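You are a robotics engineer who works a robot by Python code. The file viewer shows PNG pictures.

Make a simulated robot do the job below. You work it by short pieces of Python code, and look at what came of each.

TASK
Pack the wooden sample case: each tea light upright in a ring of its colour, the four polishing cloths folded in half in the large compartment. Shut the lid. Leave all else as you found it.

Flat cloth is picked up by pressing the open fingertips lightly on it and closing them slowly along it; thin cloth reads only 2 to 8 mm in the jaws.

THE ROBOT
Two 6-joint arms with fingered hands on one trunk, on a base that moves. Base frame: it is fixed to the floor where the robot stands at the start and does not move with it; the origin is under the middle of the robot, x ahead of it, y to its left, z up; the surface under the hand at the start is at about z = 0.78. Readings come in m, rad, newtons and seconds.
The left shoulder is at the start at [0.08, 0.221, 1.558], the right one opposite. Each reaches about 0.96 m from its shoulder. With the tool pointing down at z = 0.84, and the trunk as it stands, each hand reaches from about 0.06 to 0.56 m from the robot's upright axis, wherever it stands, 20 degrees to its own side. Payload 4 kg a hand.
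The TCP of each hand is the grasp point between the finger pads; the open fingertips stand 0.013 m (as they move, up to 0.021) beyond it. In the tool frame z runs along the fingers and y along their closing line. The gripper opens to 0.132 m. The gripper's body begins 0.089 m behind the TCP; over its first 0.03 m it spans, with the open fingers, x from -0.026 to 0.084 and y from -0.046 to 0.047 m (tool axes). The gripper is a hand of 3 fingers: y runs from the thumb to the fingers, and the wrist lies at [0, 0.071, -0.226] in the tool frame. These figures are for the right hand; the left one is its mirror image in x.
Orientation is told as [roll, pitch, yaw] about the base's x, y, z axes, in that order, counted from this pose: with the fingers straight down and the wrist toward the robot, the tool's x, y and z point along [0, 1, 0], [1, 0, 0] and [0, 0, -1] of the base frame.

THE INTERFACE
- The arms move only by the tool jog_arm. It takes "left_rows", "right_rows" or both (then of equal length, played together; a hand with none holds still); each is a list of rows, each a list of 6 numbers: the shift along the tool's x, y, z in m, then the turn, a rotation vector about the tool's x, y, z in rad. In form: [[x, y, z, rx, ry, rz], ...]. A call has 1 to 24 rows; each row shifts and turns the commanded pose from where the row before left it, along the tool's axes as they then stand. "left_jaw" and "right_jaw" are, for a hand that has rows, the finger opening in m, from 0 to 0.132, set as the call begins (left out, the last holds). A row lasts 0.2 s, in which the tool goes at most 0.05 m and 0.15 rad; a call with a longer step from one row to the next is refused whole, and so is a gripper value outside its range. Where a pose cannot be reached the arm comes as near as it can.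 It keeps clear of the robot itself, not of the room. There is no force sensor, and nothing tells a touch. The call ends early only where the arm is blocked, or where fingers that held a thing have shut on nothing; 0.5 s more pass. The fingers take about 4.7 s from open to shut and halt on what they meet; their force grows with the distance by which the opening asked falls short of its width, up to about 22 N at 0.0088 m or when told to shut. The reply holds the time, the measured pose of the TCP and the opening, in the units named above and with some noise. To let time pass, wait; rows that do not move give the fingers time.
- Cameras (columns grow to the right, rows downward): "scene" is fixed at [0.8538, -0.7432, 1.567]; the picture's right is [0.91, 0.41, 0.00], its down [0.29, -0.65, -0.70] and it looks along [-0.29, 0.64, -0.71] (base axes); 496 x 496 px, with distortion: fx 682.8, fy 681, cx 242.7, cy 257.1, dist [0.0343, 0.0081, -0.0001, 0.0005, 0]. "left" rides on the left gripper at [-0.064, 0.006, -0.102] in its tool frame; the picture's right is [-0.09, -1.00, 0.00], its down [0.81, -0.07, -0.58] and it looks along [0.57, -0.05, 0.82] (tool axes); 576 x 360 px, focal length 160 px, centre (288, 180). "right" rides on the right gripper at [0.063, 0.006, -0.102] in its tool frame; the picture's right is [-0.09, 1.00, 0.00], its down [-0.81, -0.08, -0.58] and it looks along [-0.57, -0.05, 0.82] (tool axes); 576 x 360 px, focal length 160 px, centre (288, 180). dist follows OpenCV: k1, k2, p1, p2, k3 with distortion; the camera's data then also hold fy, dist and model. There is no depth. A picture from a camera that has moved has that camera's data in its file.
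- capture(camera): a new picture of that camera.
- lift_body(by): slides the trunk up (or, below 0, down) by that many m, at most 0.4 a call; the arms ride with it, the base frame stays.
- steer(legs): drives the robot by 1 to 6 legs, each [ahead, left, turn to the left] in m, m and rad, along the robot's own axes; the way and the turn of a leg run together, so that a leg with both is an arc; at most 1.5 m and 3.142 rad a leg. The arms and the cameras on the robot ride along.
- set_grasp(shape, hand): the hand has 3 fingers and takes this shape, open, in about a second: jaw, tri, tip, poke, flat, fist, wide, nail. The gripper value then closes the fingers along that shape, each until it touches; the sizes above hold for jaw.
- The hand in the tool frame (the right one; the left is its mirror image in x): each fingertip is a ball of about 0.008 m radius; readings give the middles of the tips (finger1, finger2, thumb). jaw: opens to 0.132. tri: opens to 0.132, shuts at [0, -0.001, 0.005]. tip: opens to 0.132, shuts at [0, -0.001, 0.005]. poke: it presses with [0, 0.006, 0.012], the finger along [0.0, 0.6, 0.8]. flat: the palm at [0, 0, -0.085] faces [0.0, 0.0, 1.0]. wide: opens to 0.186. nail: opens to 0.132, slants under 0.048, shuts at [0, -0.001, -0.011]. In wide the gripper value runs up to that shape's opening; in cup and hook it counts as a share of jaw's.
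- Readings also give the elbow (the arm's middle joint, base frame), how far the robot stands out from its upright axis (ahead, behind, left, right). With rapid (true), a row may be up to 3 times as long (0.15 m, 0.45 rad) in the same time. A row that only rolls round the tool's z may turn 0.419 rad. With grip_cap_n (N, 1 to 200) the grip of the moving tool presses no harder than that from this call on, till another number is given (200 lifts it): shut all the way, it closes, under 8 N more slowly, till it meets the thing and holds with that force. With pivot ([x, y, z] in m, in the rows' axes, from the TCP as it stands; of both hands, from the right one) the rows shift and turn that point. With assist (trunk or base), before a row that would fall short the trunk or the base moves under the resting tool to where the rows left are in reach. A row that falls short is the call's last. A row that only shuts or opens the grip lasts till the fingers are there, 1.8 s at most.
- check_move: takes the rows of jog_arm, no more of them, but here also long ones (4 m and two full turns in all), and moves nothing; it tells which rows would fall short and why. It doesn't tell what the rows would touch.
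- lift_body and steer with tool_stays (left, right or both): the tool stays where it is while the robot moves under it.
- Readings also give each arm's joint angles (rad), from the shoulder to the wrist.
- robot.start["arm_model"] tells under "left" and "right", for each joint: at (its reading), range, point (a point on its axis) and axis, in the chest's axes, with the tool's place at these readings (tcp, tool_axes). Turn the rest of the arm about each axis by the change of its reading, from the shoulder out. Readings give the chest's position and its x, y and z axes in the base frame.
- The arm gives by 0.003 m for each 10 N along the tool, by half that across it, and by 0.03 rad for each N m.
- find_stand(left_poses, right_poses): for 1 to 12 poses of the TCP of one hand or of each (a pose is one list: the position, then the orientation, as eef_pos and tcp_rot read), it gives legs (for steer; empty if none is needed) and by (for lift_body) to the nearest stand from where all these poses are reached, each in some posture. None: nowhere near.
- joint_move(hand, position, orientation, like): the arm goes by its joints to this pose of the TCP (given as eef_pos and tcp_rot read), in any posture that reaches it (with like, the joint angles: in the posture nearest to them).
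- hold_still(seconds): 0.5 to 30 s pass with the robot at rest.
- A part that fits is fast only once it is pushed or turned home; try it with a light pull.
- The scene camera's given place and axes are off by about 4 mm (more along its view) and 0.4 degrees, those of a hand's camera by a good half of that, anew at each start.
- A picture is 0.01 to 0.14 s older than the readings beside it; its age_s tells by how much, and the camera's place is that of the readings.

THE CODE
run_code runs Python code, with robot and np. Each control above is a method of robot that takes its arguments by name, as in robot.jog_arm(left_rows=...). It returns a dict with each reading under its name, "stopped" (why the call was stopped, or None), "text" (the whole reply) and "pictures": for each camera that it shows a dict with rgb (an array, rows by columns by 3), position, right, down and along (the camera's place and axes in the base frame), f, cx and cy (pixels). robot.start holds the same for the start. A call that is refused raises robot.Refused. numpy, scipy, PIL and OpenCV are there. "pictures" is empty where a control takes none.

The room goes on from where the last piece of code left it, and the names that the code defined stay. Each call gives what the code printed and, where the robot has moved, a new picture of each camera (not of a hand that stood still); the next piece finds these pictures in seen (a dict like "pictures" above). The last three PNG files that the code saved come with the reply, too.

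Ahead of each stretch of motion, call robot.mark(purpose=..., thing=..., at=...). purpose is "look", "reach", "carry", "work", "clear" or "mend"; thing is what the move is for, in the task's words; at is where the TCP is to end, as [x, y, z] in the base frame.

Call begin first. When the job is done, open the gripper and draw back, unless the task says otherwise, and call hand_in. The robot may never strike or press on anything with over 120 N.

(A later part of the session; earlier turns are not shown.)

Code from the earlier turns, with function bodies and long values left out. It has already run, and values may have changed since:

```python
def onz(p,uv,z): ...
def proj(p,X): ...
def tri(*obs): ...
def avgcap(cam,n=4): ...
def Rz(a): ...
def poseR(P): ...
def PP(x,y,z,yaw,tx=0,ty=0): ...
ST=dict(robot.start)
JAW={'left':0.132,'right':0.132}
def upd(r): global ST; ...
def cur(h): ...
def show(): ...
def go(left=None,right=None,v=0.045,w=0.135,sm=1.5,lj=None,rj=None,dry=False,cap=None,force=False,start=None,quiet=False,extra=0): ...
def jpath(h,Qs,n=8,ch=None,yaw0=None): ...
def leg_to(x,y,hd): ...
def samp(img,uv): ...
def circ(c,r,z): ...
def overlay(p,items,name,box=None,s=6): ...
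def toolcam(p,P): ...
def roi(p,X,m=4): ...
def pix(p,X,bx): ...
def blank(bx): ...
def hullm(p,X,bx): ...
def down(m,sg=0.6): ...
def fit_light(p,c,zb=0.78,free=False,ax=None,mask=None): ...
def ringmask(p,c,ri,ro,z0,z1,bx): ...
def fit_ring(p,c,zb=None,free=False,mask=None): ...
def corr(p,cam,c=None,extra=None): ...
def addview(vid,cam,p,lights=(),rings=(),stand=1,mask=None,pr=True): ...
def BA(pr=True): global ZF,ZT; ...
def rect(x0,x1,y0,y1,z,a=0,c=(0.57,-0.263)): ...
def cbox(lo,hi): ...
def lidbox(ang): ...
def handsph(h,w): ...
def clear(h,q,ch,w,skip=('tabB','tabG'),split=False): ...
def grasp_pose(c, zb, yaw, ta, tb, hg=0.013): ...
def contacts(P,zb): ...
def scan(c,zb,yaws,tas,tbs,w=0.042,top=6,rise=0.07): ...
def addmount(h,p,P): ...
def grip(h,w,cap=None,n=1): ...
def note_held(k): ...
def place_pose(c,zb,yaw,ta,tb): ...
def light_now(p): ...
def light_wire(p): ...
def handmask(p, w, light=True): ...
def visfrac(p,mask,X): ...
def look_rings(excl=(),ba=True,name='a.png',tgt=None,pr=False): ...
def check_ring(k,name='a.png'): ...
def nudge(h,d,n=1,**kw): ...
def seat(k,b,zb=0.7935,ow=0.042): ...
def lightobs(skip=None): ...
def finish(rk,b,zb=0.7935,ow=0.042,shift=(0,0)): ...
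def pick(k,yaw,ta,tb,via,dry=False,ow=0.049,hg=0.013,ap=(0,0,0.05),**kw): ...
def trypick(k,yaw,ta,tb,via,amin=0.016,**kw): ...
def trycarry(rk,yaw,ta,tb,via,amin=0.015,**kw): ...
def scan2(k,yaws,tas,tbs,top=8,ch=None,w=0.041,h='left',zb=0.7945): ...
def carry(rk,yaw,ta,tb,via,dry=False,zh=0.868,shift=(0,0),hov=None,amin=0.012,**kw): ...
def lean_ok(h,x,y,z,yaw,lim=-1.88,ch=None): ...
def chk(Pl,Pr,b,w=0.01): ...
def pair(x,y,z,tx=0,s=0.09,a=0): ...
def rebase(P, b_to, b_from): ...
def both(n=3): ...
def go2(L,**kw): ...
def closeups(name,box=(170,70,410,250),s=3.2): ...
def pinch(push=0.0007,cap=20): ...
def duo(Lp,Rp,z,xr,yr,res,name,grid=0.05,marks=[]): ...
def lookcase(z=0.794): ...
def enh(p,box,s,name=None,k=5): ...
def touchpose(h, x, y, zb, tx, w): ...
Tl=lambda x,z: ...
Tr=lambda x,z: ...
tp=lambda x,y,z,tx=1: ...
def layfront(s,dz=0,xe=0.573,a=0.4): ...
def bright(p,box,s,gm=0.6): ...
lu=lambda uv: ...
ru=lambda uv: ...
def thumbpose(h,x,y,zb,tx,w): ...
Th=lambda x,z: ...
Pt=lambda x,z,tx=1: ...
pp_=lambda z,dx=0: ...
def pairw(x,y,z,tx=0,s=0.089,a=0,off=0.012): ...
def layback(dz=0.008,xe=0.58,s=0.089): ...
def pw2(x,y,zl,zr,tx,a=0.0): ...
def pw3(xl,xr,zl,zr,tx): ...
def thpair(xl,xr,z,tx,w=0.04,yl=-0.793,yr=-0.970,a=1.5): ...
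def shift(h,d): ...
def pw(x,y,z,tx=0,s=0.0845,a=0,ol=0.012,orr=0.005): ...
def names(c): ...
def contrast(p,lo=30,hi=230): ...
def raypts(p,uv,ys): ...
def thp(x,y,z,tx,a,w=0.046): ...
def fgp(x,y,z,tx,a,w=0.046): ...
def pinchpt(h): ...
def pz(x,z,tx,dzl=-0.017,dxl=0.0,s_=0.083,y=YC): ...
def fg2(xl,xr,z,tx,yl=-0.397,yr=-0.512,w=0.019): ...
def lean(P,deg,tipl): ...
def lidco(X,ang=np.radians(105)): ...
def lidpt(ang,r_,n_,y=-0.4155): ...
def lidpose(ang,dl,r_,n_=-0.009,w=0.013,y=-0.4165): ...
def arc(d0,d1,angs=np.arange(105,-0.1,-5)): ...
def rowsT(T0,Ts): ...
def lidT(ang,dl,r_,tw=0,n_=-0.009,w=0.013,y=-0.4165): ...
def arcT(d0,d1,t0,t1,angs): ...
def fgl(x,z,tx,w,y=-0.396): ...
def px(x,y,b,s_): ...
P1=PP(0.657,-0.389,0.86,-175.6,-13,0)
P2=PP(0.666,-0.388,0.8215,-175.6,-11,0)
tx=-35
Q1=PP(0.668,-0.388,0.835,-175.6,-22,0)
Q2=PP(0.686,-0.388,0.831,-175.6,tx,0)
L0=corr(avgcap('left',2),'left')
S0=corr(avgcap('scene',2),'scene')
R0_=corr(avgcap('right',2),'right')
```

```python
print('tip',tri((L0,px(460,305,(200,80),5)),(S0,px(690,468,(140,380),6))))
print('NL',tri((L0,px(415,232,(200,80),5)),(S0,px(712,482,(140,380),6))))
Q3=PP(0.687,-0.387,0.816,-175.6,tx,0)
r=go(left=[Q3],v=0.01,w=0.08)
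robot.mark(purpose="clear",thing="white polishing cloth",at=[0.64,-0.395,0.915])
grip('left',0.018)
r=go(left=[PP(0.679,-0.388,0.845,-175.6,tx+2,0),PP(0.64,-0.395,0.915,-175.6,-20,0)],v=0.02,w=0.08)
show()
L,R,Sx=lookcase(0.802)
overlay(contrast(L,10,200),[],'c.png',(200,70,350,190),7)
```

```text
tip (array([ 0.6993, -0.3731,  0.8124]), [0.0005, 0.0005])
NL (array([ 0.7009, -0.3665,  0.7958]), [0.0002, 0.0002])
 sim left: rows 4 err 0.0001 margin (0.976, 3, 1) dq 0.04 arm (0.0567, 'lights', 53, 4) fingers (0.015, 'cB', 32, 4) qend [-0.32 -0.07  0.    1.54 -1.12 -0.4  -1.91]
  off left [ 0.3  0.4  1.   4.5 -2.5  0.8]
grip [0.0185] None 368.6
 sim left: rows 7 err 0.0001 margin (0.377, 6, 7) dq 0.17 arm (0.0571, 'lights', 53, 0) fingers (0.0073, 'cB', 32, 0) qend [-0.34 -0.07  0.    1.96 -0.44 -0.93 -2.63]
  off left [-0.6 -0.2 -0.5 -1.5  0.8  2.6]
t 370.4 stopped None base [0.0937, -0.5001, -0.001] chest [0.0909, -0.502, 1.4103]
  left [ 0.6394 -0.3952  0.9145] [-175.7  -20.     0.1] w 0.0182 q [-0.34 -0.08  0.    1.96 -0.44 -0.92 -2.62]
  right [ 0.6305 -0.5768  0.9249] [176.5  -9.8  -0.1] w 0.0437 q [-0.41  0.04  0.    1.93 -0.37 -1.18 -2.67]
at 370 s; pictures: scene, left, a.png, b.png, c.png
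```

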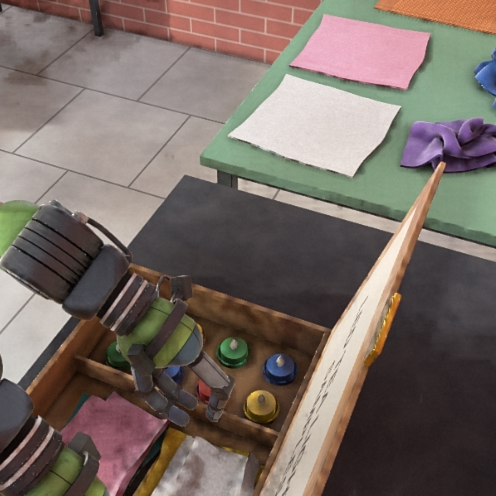

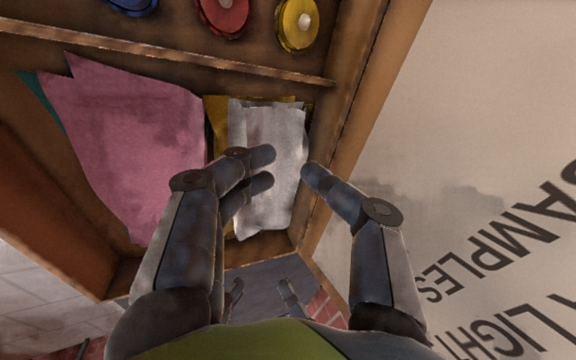

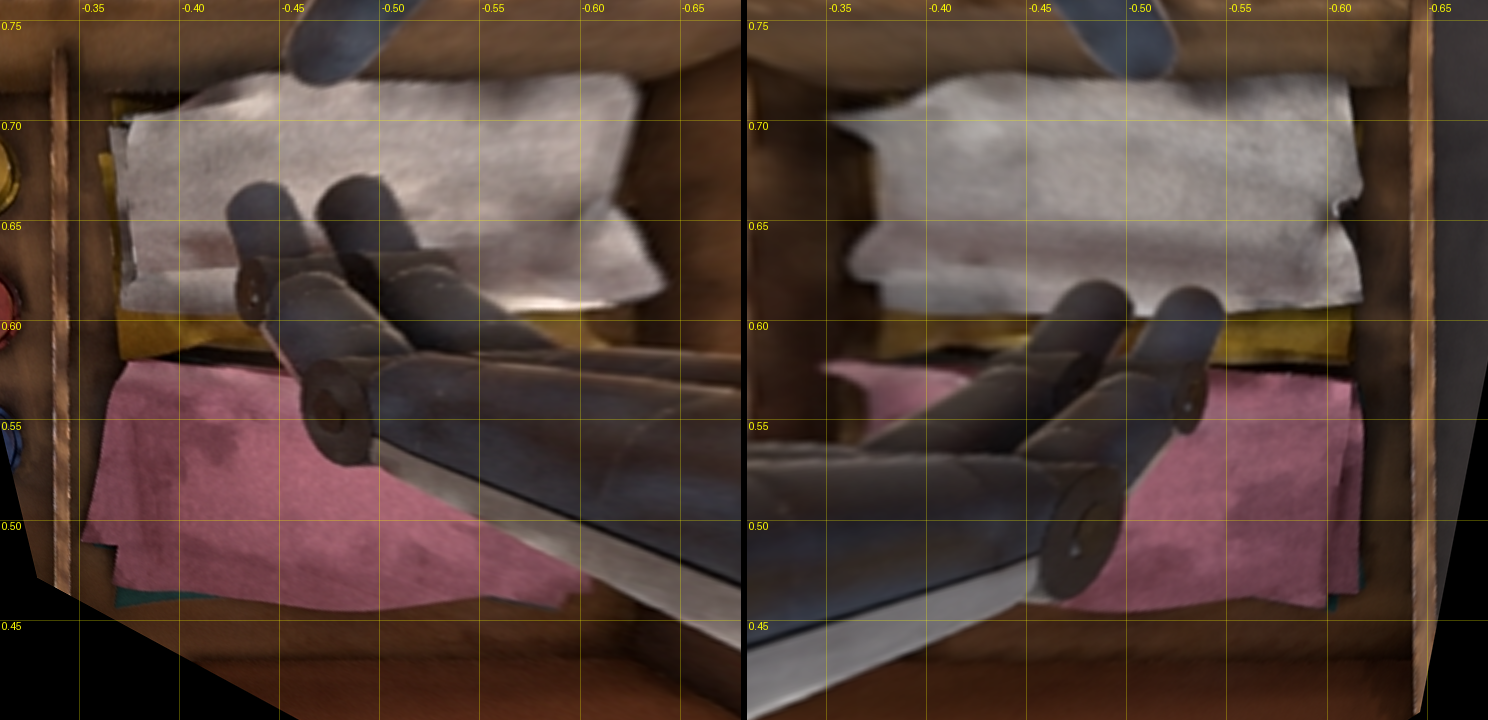

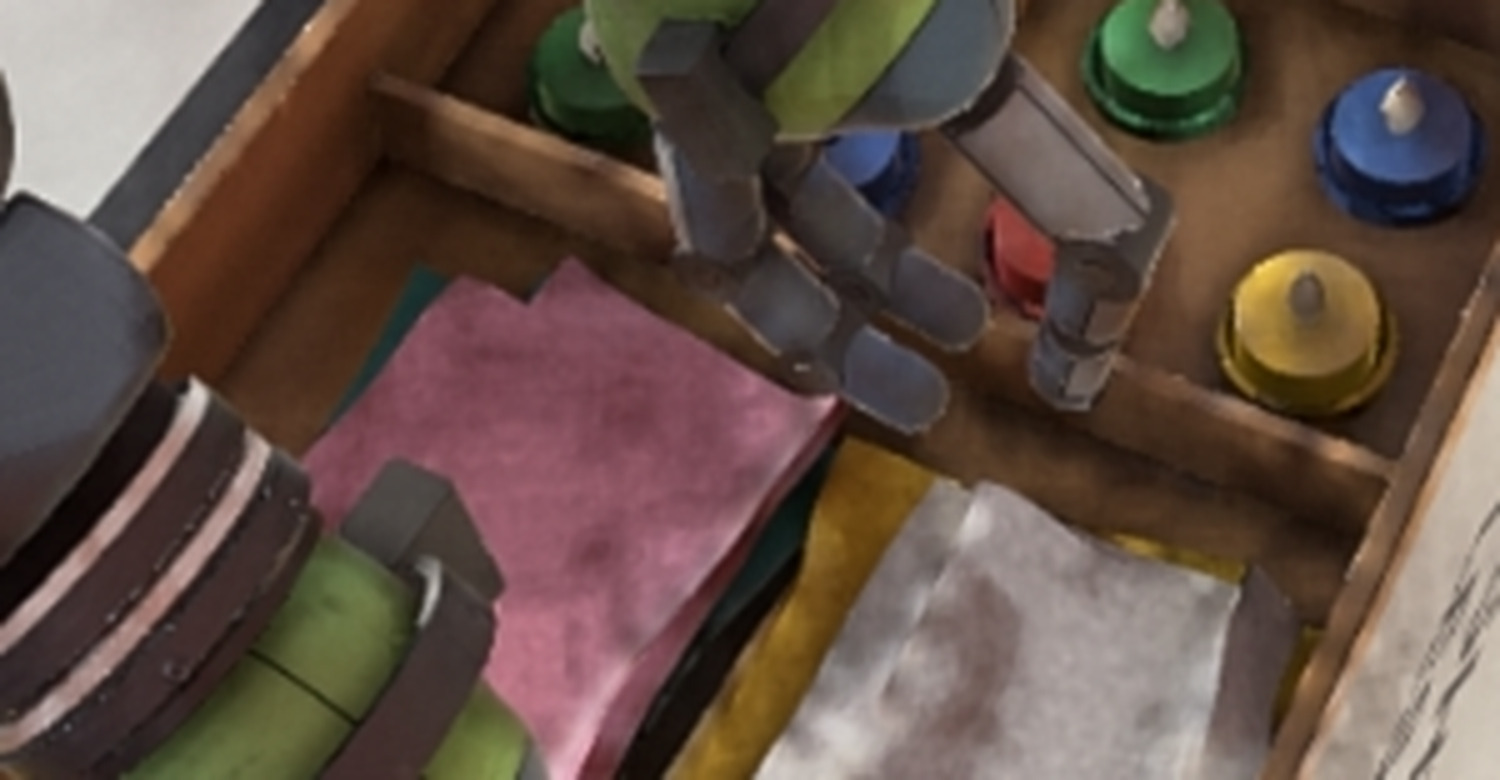

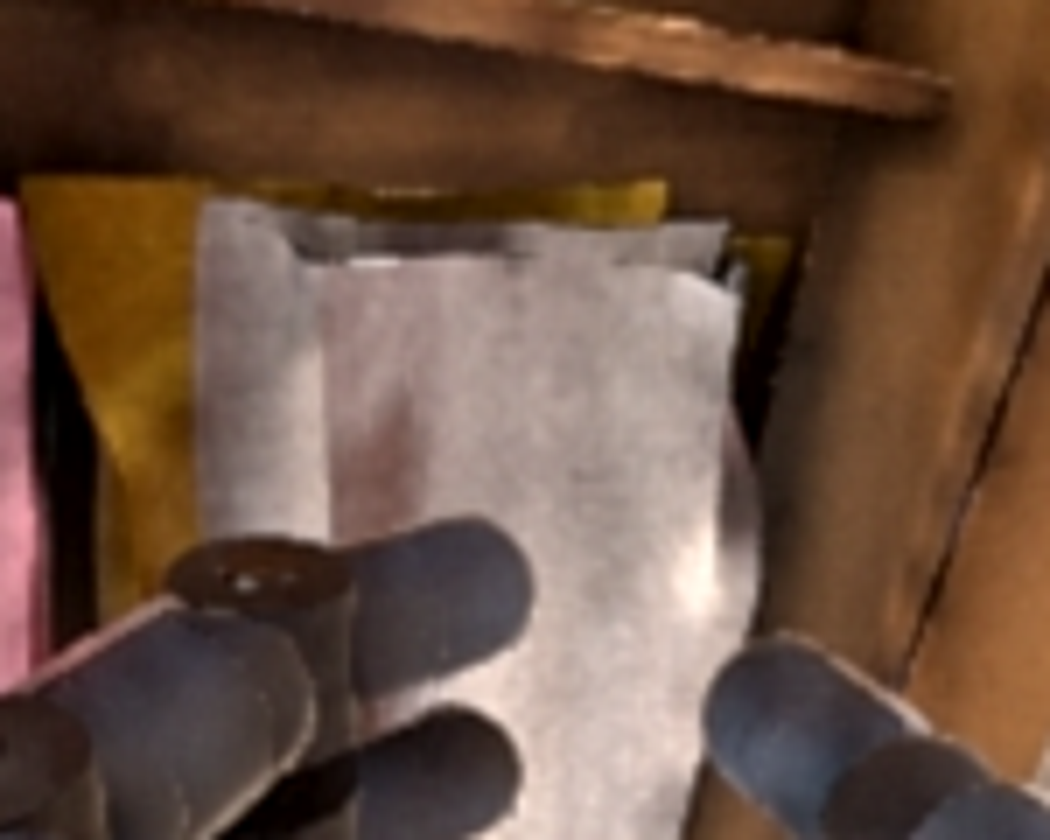

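```python
L,R=both(5)
print(proj(R,[[0.72,-0.61,0.80],[0.60,-0.61,0.80]]),proj(L,[[0.72,-0.61,0.80],[0.60,-0.61,0.80]]))
overlay(contrast(R,10,200),[],'a.png',(240,85,370,175),8)
overlay(contrast(L,10,200),[],'b.png',(215,190,325,265),9)
overlay(contrast(R,10,200),[],'c.png',(230,70,460,250),5)
```

```text
[[234.1176 102.7198]
 [323.3688  89.2427]] [[287.7606 221.9268]
 [230.6844 232.1098]]
at 370 s; pictures: a.png, b.png, c.png
```

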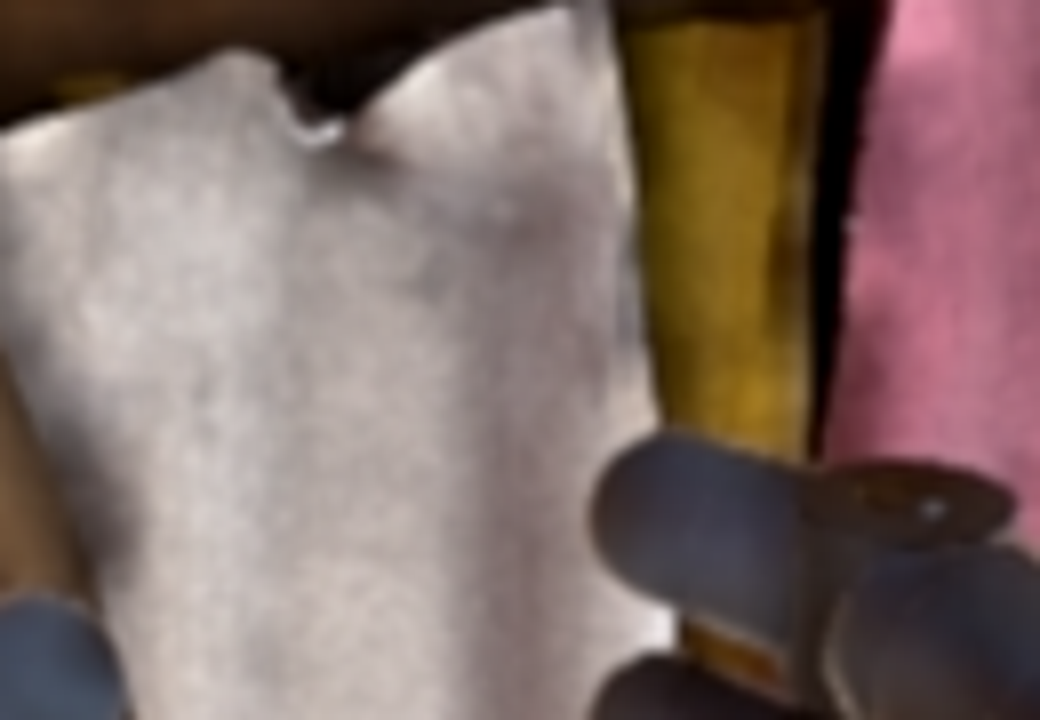

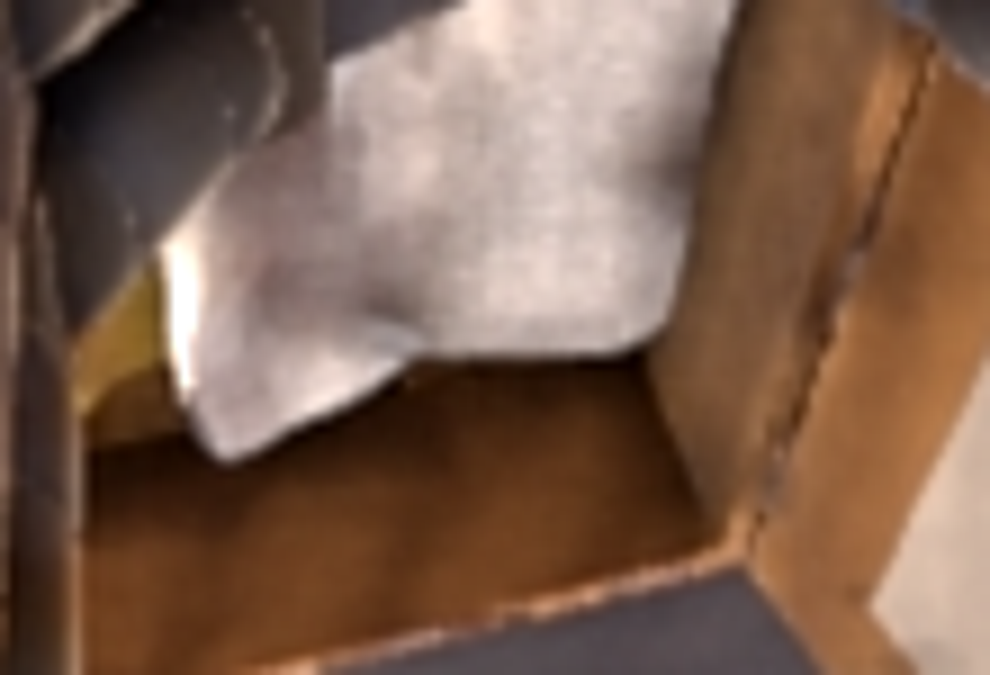

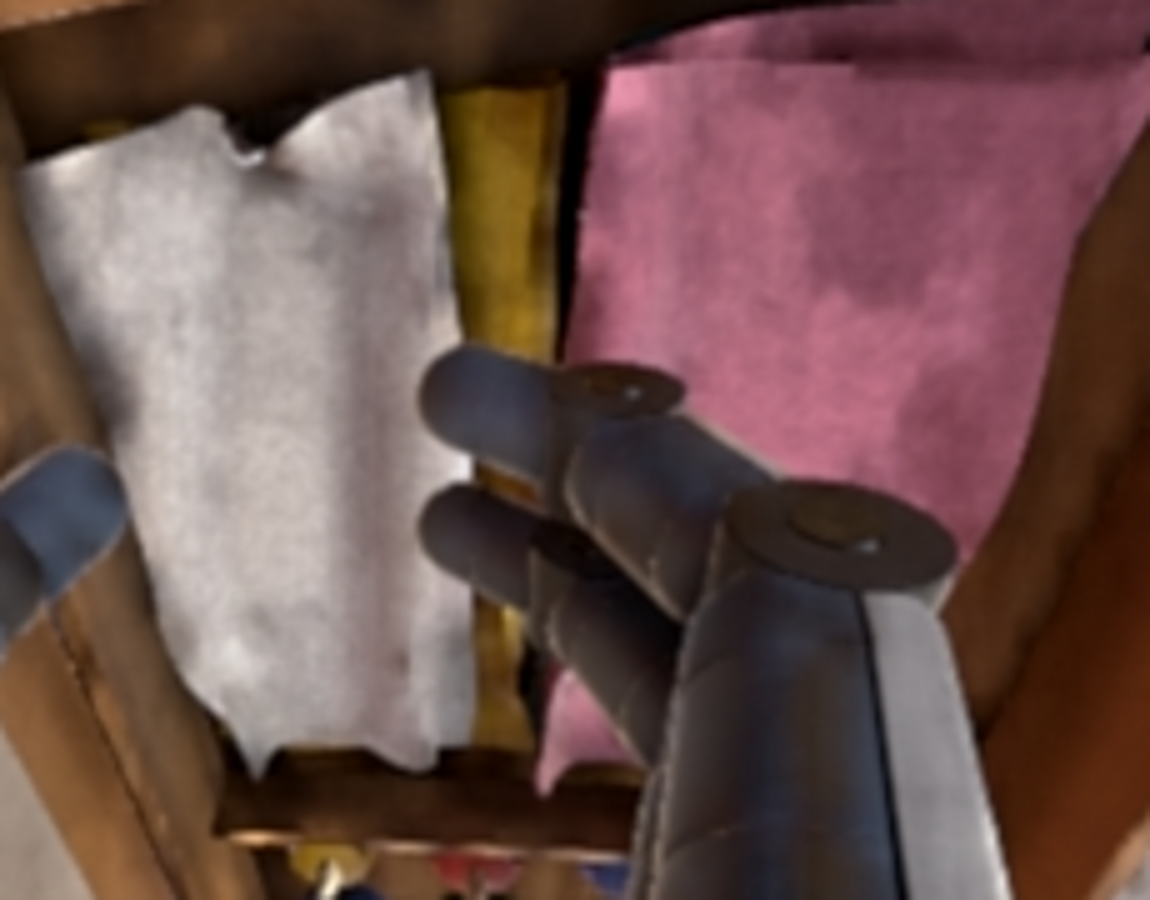

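```python
bR,bL=(240,85),(215,190)
print('notch',tri((R,px(320,135,bR,8)),(L,px(415,345,bL,9))))
print('notch b',tri((R,px(240,50,bR,8)),(L,px(470,358,bL,9))))
print('fold top',tri((R,px(565,8,bR,8)),(L,px(230,462,bL,9))))
print('fold low',tri((R,px(428,70,(230,70),5)),(L,px(185,415,bL,9))))
print('FR',tri((R,px(22,165,(230,70),5)),(L,px(662,335,bL,9))))
print('FR2',tri((R,px(60,155,(230,70),5)),(L,px(635,352,bL,9))))
overlay(contrast(R,0,120),[],'a.png',(225,65,345,135),10)
```

```text
notch (array([ 0.656 , -0.6045,  0.8065]), [0.0013, 0.0013])
notch b (array([ 0.669 , -0.6174,  0.803 ]), [0.003, 0.003])
fold top (array([ 0.615 , -0.6178,  0.8181]), [0.0007, 0.0007])
fold low (array([ 0.6084, -0.6177,  0.8045]), [0.0007, 0.0007])
FR (array([ 0.7157, -0.6114,  0.811 ]), [0.0013, 0.0013])
FR2 (array([ 0.706 , -0.6124,  0.8128]), [0.0035, 0.0035])
at 370 s; pictures: a.png
```

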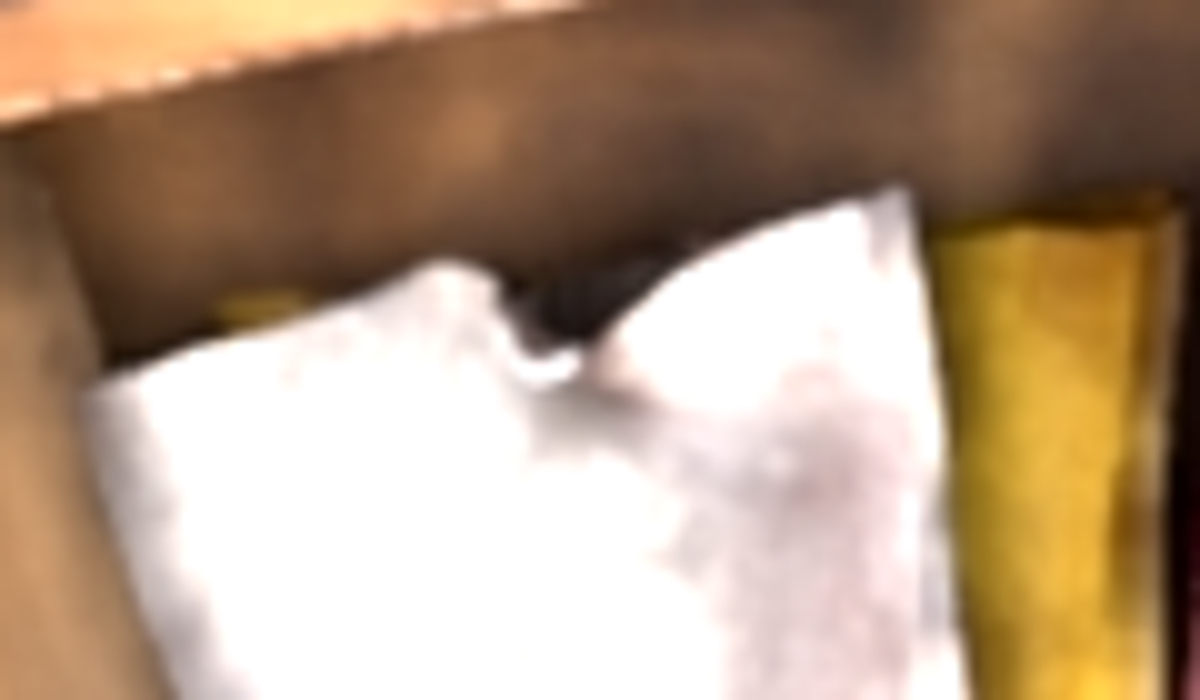

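```python
b=(225,65)
for nm,p in (('edge a',(505,297)),('edge b',(690,245)),('yel a',(220,297)),('yel b',(305,293)),('FR',(90,388)),('bump',(450,260))):
    print(nm,onz(R,px(*p,b,10),0.797).round(4))
V=PP(0.615,-0.655,0.935,170,-10,0)
_=go(right=[V],dry=True)
print(V[:3]+poseR(V)@np.array([0.063,0.006,-0.102]))
_=go(right=[PP(0.56,-0.73,0.97,160,-10,0),PP(0.50,-0.78,1.0,150,-10,0)],dry=True,start={'right':V})
print({k:v for k,v in ST.items() if 'stand' in k or 'out' in k}, ST.keys())
```

```text
edge a [ 0.6613 -0.6122  0.797 ]
edge b [ 0.6364 -0.6148  0.797 ]
yel a [ 0.7001 -0.6174  0.797 ]
yel b [ 0.6881 -0.6163  0.797 ]
FR [ 0.7227 -0.609   0.797 ]
bump [ 0.6676 -0.6174  0.797 ]
 sim right: rows 4 err 0.0001 margin (0.267, 6, 4) dq 0.06 arm (0.1155, 'lid', 48, 0) fingers (0.0634, 'cR', 0, 2) qend [-0.24 -0.04  0.    2.05 -0.31 -1.2  -2.74]
[ 0.5807 -0.716   1.0325]
 sim right: rows 6 err 0.0001 margin (0.087, 3, 6) dq 0.10 arm (0.1343, 'lid', 48, 0) fingers (0.0662, 'cR', 0, 0) qend [ 0.09 -0.26  0.    2.48 -0.26 -1.4  -2.74]
{"left joints allow a turn about the tool's z of": [0.175, -1.745], 'stands out': [0.6, 0.29, 0.31, 0.32]} dict_keys(['stopped', 'text', 't', 'left_eef_pos', 'left_tcp_rot', 'left_width', 'left_shape', 'left_fingertips', 'left_joint angles', 'left_elbow', 'right_eef_pos', 'right_tcp_rot', 'right_width', 'right_shape', 'right_fingertips', 'right_joint angles', 'right_elbow', "left joints allow a turn about the tool's z of", 'trunk travel left (down, up)', 'robot x, y, heading', 'stands out', 'chest position', 'chest axes', 'pictures'])
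at 370 s; pictures: none, as the robot has not moved
```

```python
robot.mark(purpose="mend",thing="white polishing cloth",at=[0.621,-0.600,0.813])
r=go(right=[PP(0.622,-0.599,0.855,176.5,-6,0),PP(0.6215,-0.600,0.8135,176.5,-5,0)],rj=0.030,v=0.022)
L,R=both(2)
overlay(contrast(R,10,200),[],'a.png',(160,60,440,240),4)
overlay(contrast(L,10,200),[],'b.png',(205,180,325,270),8)
show();print(ST['right_fingertips'])
```

```text
sim right: rows 7 err 0.0001 margin (0.321, 6, 4) dq 0.05 arm (0.0542, 'cR', 50, 7) fingers (0.0247, 'cR', 10, 7) qend [-0.34  0.01  0.    1.66 -0.34 -0.96 -2.65]
  off right [ 0.5 -0.8  0.5 -3.3 -3.9  0.9]
t 372.2 stopped None base [0.0937, -0.5001, -0.001] chest [0.0909, -0.5021, 1.4103]
  left [ 0.6396 -0.3951  0.9144] [-175.7  -19.9    0.2] w 0.0182 q [-0.34 -0.08  0.    1.96 -0.44 -0.92 -2.62]
  right [ 0.622  -0.6008  0.814 ] [176.3  -5.2   0.1] w 0.0296 q [-0.34  0.    0.    1.67 -0.34 -0.95 -2.64]
[[0.0122, 0.0231, 0.0048], [-0.0125, 0.0223, 0.0051], [-0.0007, -0.0242, 0.0042]]
at 372 s; pictures: scene, right, a.png, b.png
```

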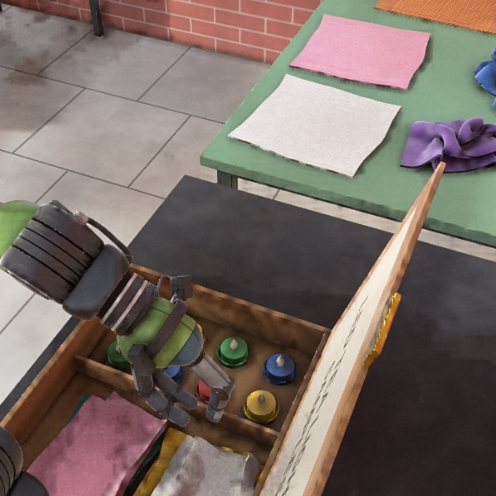

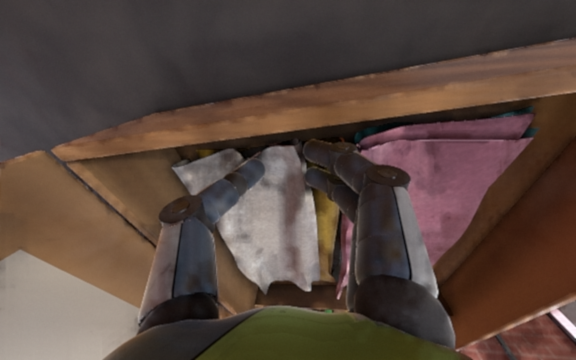

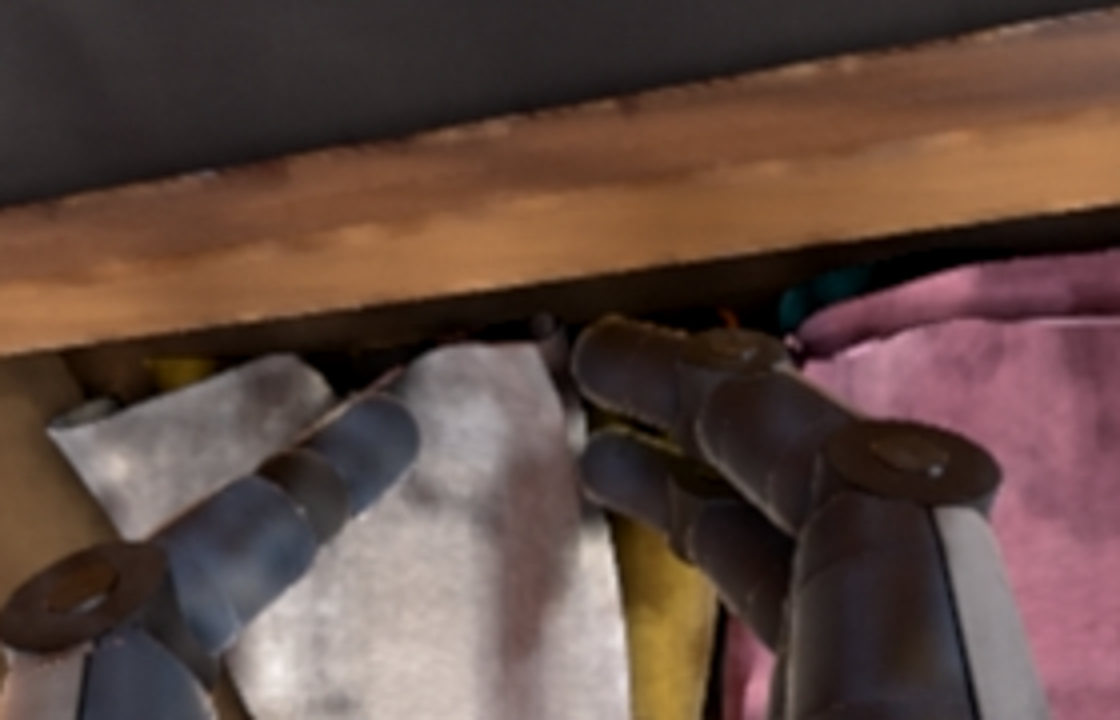

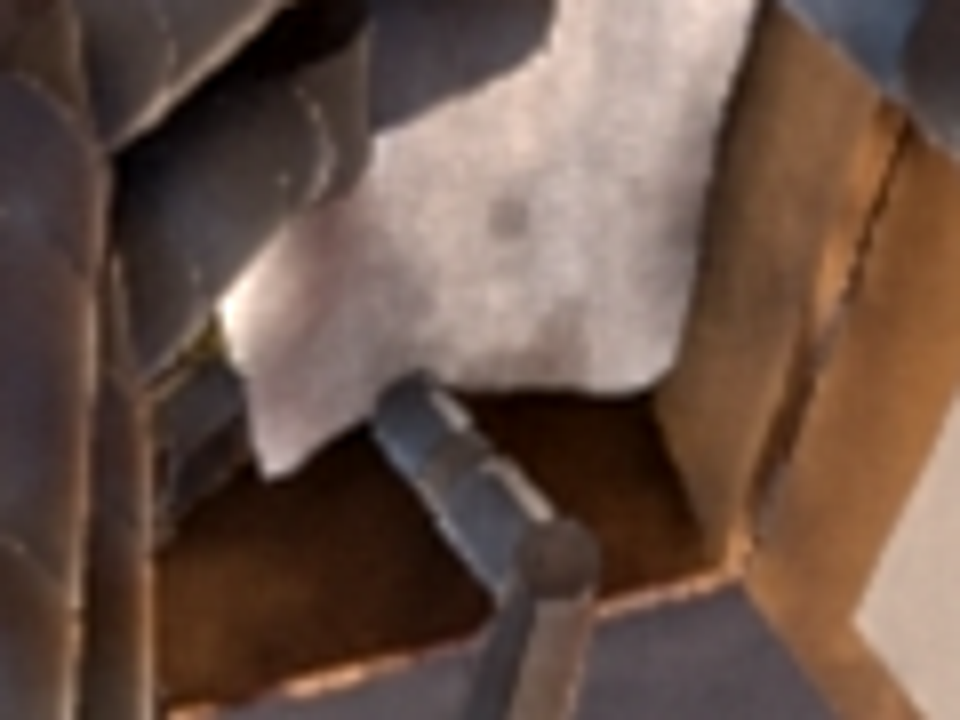

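```python
R=corr(avgcap('right',8),'right')
b=(165,135)
overlay(contrast(R,0,140),[],'a.png',(165,135,265,195),13)
for nm,p in (('grey tip',(110,402)),('grey tip2',(55,420)),('FR',(50,432)),('yel',(148,362)),('yel2',(215,362))):
    uv=px(*p,(160,60),4);print(nm,uv,[onz(R,uv,z).round(4) for z in(0.797,0.805,0.812)])
```

```text
grey tip (187.125, 160.125) [array([ 0.7119, -0.609 ,  0.797 ]), array([ 0.7043, -0.6126,  0.805 ]), array([ 0.6977, -0.6157,  0.812 ])]
grey tip2 (173.375, 164.625) [array([ 0.7281, -0.606 ,  0.797 ]), array([ 0.7195, -0.6098,  0.805 ]), array([ 0.7119, -0.6131,  0.812 ])]
FR (172.125, 167.625) [array([ 0.7314, -0.6031,  0.797 ]), array([ 0.7225, -0.6071,  0.805 ]), array([ 0.7148, -0.6106,  0.812 ])]
yel (196.625, 150.125) [array([ 0.6978, -0.6172,  0.797 ]), array([ 0.6912, -0.6202,  0.805 ]), array([ 0.6854, -0.6229,  0.812 ])]
yel2 (213.375, 150.125) [array([ 0.6828, -0.6154,  0.797 ]), array([ 0.6772, -0.6186,  0.805 ]), array([ 0.6723, -0.6214,  0.812 ])]
at 372 s; pictures: a.png
```

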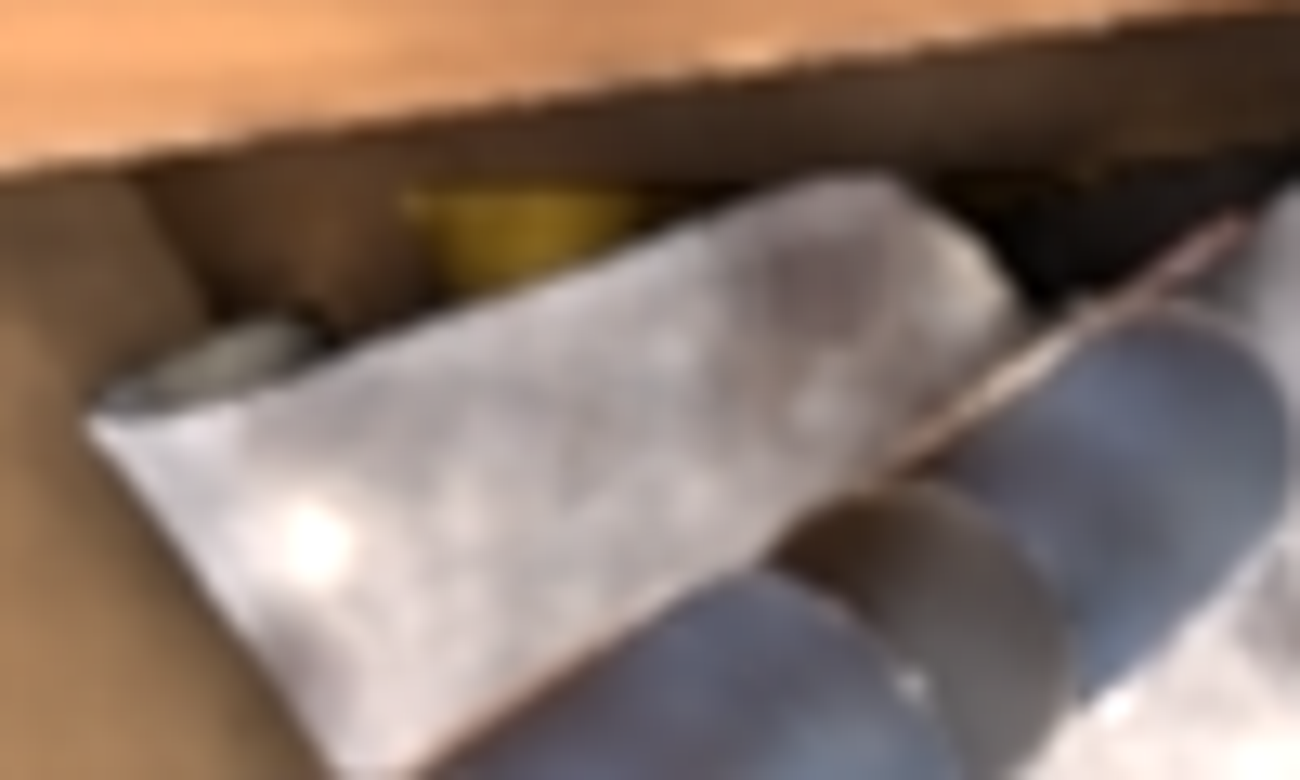

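```python
P0=cur('right');Rr=poseR(P0)
step=Rr.T@np.array([-0.014/6,0,0])
rows=[[float(step[0]),float(step[1]),float(step[2]),0,0,0]]*6+[[0.]*6]
r=upd(robot.jog_arm(right_rows=rows,right_jaw=0.0,grip_cap_n=8));JAW['right']=0.0
show()
L,R=both(3);Sx=corr(avgcap('scene',2),'scene')
overlay(contrast(R,10,200),[],'a.png',(140,100,420,310),4)
overlay(contrast(L,10,200),[],'b.png',(190,80,340,270),5)
overlay(Sx,[],'c.png',(120,400,290,496),6)
```

```text
t 374.1 stopped None base [0.0937, -0.5001, -0.001] chest [0.0909, -0.502, 1.4103]
  left [ 0.6396 -0.3951  0.9144] [-175.7  -19.9    0.2] w 0.0182 q [-0.34 -0.08  0.    1.96 -0.44 -0.92 -2.62]
  right [ 0.6083 -0.6     0.8136] [176.3  -5.3   0.1] w 0.0 q [-0.36 -0.03  0.    1.7  -0.35 -0.96 -2.63]
at 374 s; pictures: scene, right, a.png, b.png, c.png
```

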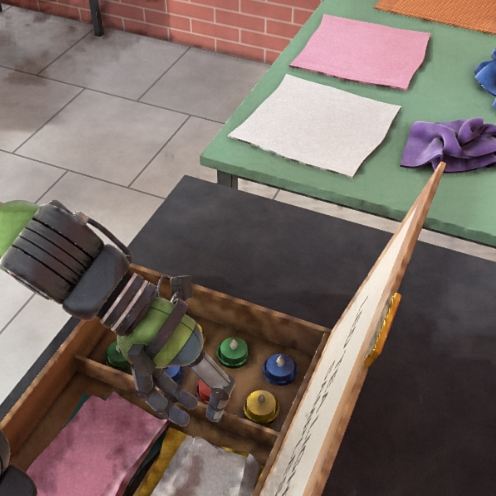

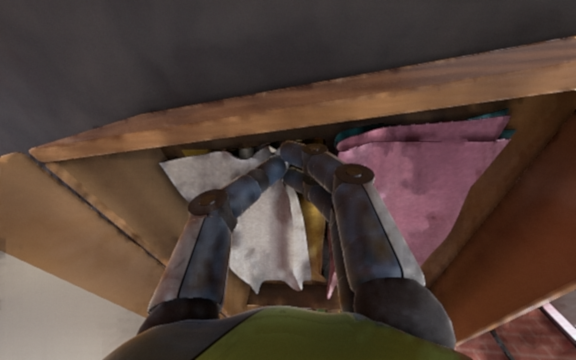

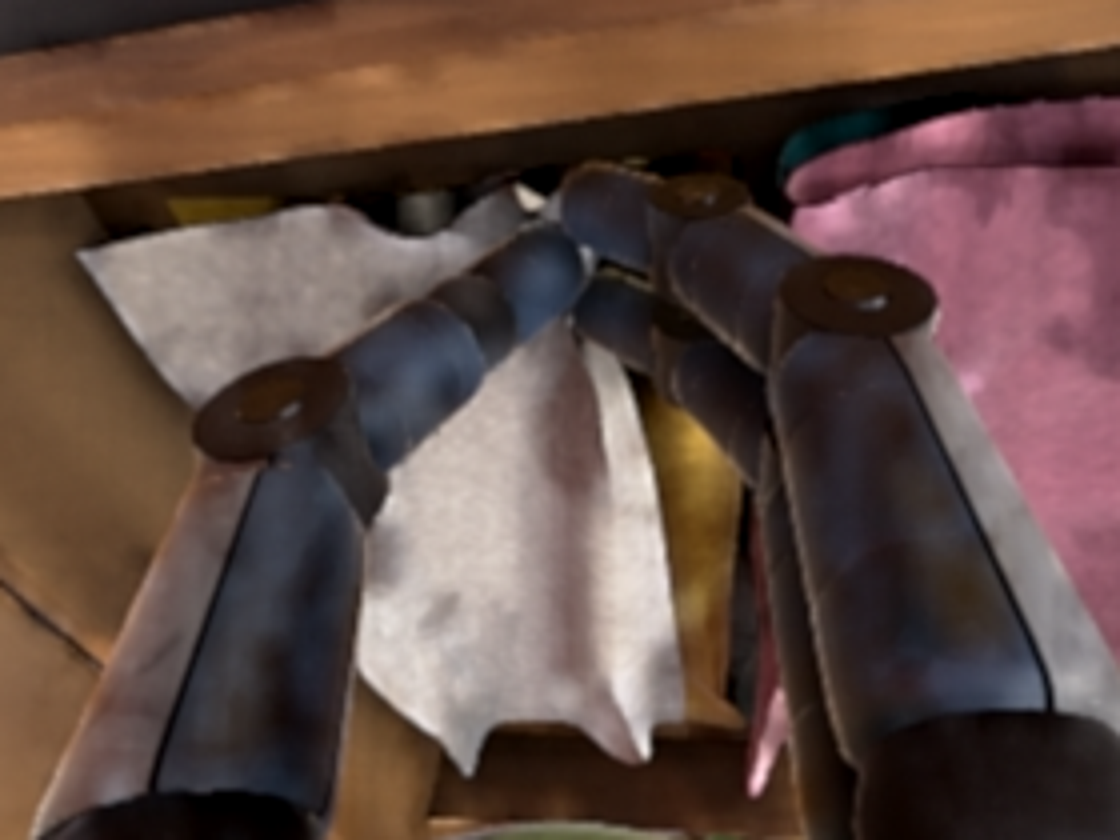

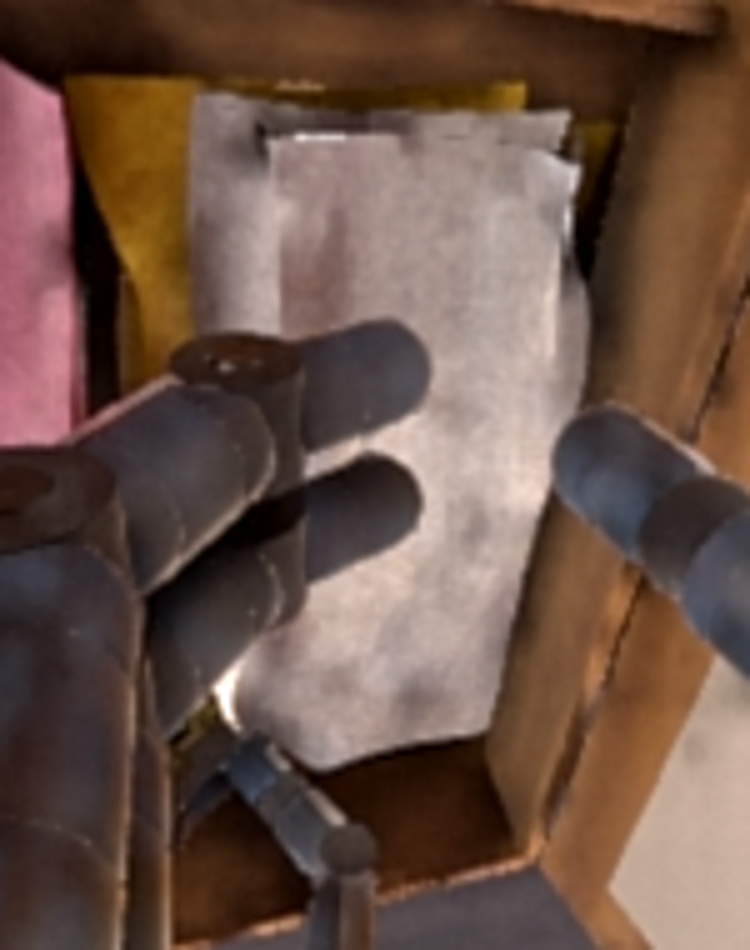

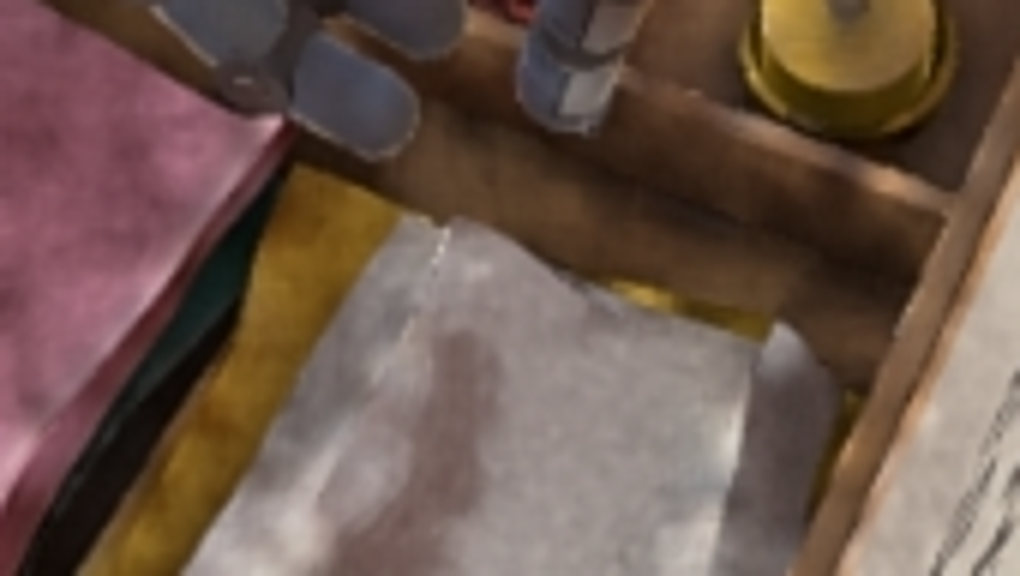

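```python
print('FR',[onz(R,px(78,252,(140,100),4),z).round(4) for z in (0.80,0.808)])
r=go(right=[PP(0.603,-0.600,0.821,176.5,-5,0),PP(0.587,-0.600,0.821,176.5,-5,0)],v=0.007)
show()
L,R=both(3);Sx=corr(avgcap('scene',2),'scene')
overlay(contrast(R,10,200),[],'a.png',(140,100,420,310),4)
overlay(contrast(L,10,200),[],'b.png',(190,80,340,270),5)
duo(L,R,0.802,(0.52,0.76),(-0.68,-0.31),0.0005,'c.png')
```

```text
FR [array([ 0.7232, -0.6101,  0.8   ]), array([ 0.7137, -0.6136,  0.808 ])]
 sim right: rows 6 err 0.0001 margin (0.363, 6, 3) dq 0.02 arm (0.0543, 'cR', 50, 0) fingers (0.0243, 'cR', 0, 0) qend [-0.37 -0.07  0.    1.78 -0.35 -1.   -2.63]
  off right [ 0.  -0.3  0.4 -3.5  3.4  5.4]
t 375.9 stopped None base [0.0937, -0.5001, -0.001] chest [0.0909, -0.502, 1.4103]
  left [ 0.6396 -0.3951  0.9144] [-175.7  -19.9    0.2] w 0.0182 q [-0.34 -0.08  0.    1.96 -0.44 -0.92 -2.62]
  right [ 0.587  -0.6003  0.8214] [176.3  -4.8   0.3] w 0.0 q [-0.38 -0.08  0.    1.78 -0.36 -1.   -2.62]
at 376 s; pictures: scene, right, a.png, b.png, c.png
```

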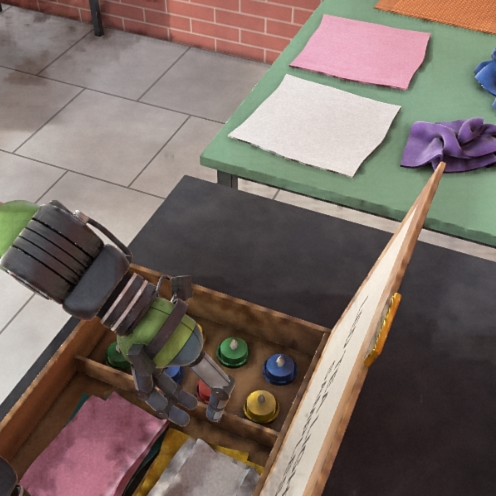

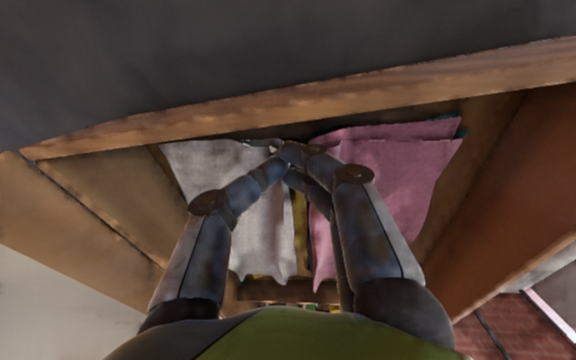

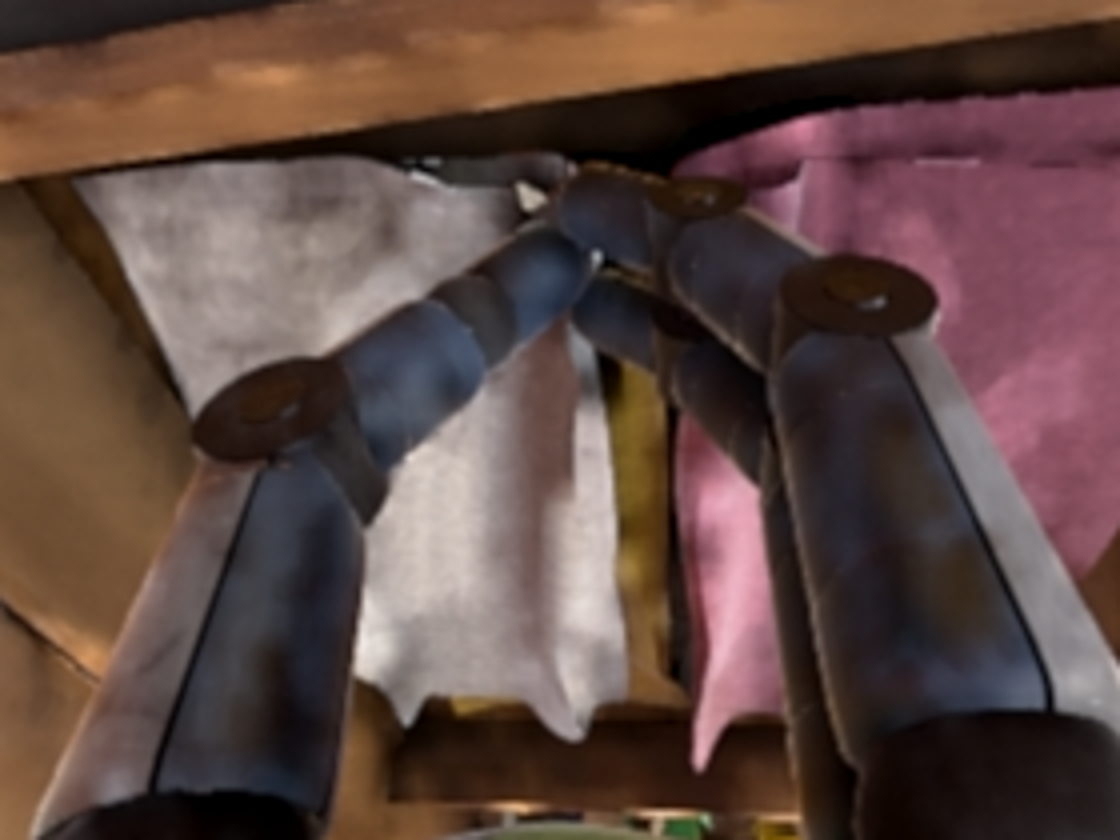

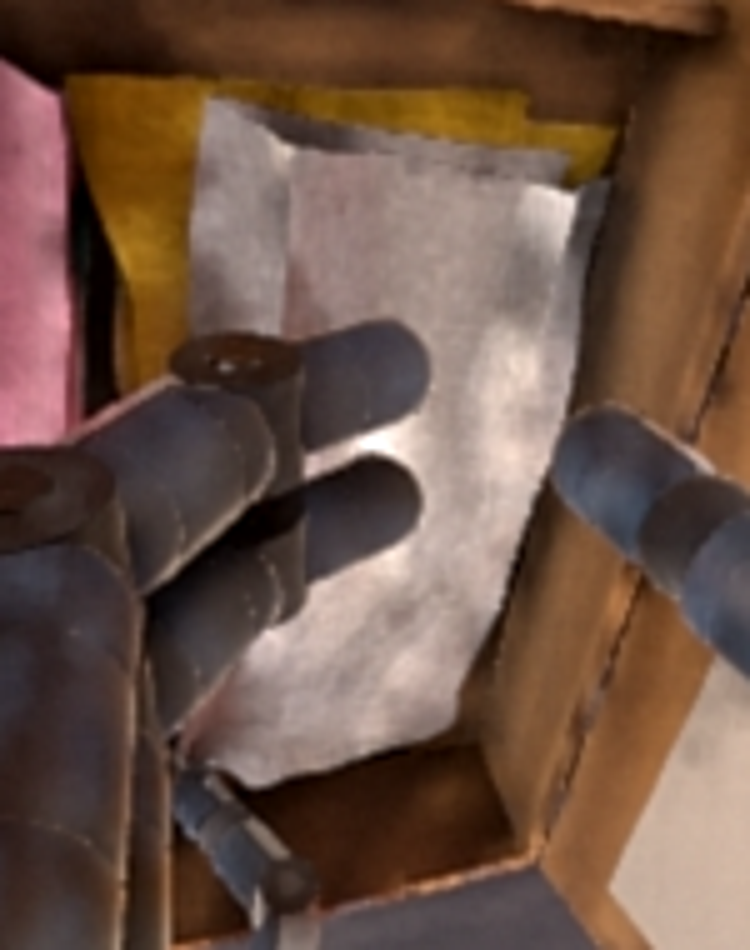

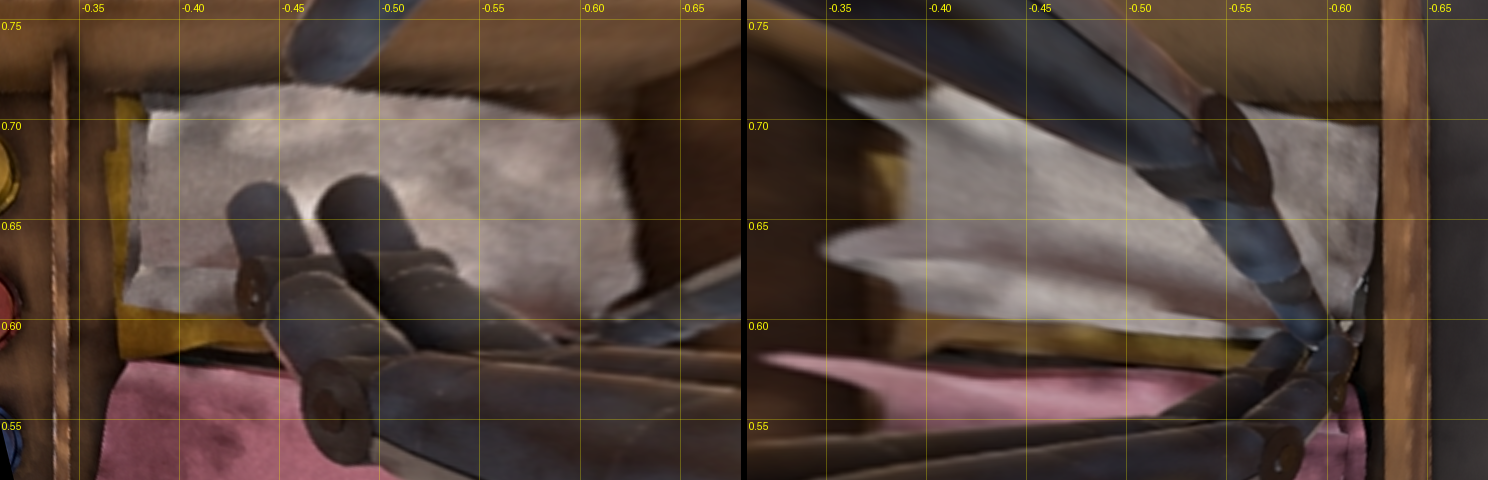

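```python
robot.mark(purpose="clear",thing="white polishing cloth",at=[0.585,-0.635,0.925])
grip('right',0.018)
r=go(right=[PP(0.588,-0.600,0.86,176.5,-5,0),PP(0.585,-0.635,0.925,172,-8,0)],v=0.025)
show()
L,R=both(4)
overlay(contrast(R,10,200),[],'a.png',(170,100,400,280),5)
overlay(contrast(L,10,200),[],'b.png',(190,80,340,270),5)
duo(L,R,0.80,(0.40,0.76),(-0.68,-0.31),0.0005,'c.png')
```

```text
grip [0.0187] None 376.9
 sim right: rows 6 err 0.0001 margin (0.293, 6, 6) dq 0.07 arm (0.0614, 'cR', 50, 0) fingers (0.0227, 'cR', 0, 3) qend [-0.31 -0.09  0.    2.08 -0.33 -1.23 -2.71]
  off right [ 0.4 -0.3 -0.2 -0.1  1.1 -8.6]
t 378.9 stopped None base [0.0937, -0.5001, -0.001] chest [0.0908, -0.5021, 1.4103]
  left [ 0.6395 -0.3952  0.9145] [-175.7  -19.9    0.2] w 0.0182 q [-0.34 -0.08  0.    1.96 -0.44 -0.92 -2.62]
  right [ 0.5854 -0.6353  0.9248] [172.   -7.9  -0.5] w 0.0187 q [-0.3  -0.09  0.    2.09 -0.32 -1.22 -2.71]
at 379 s; pictures: scene, right, a.png, b.png, c.png
```

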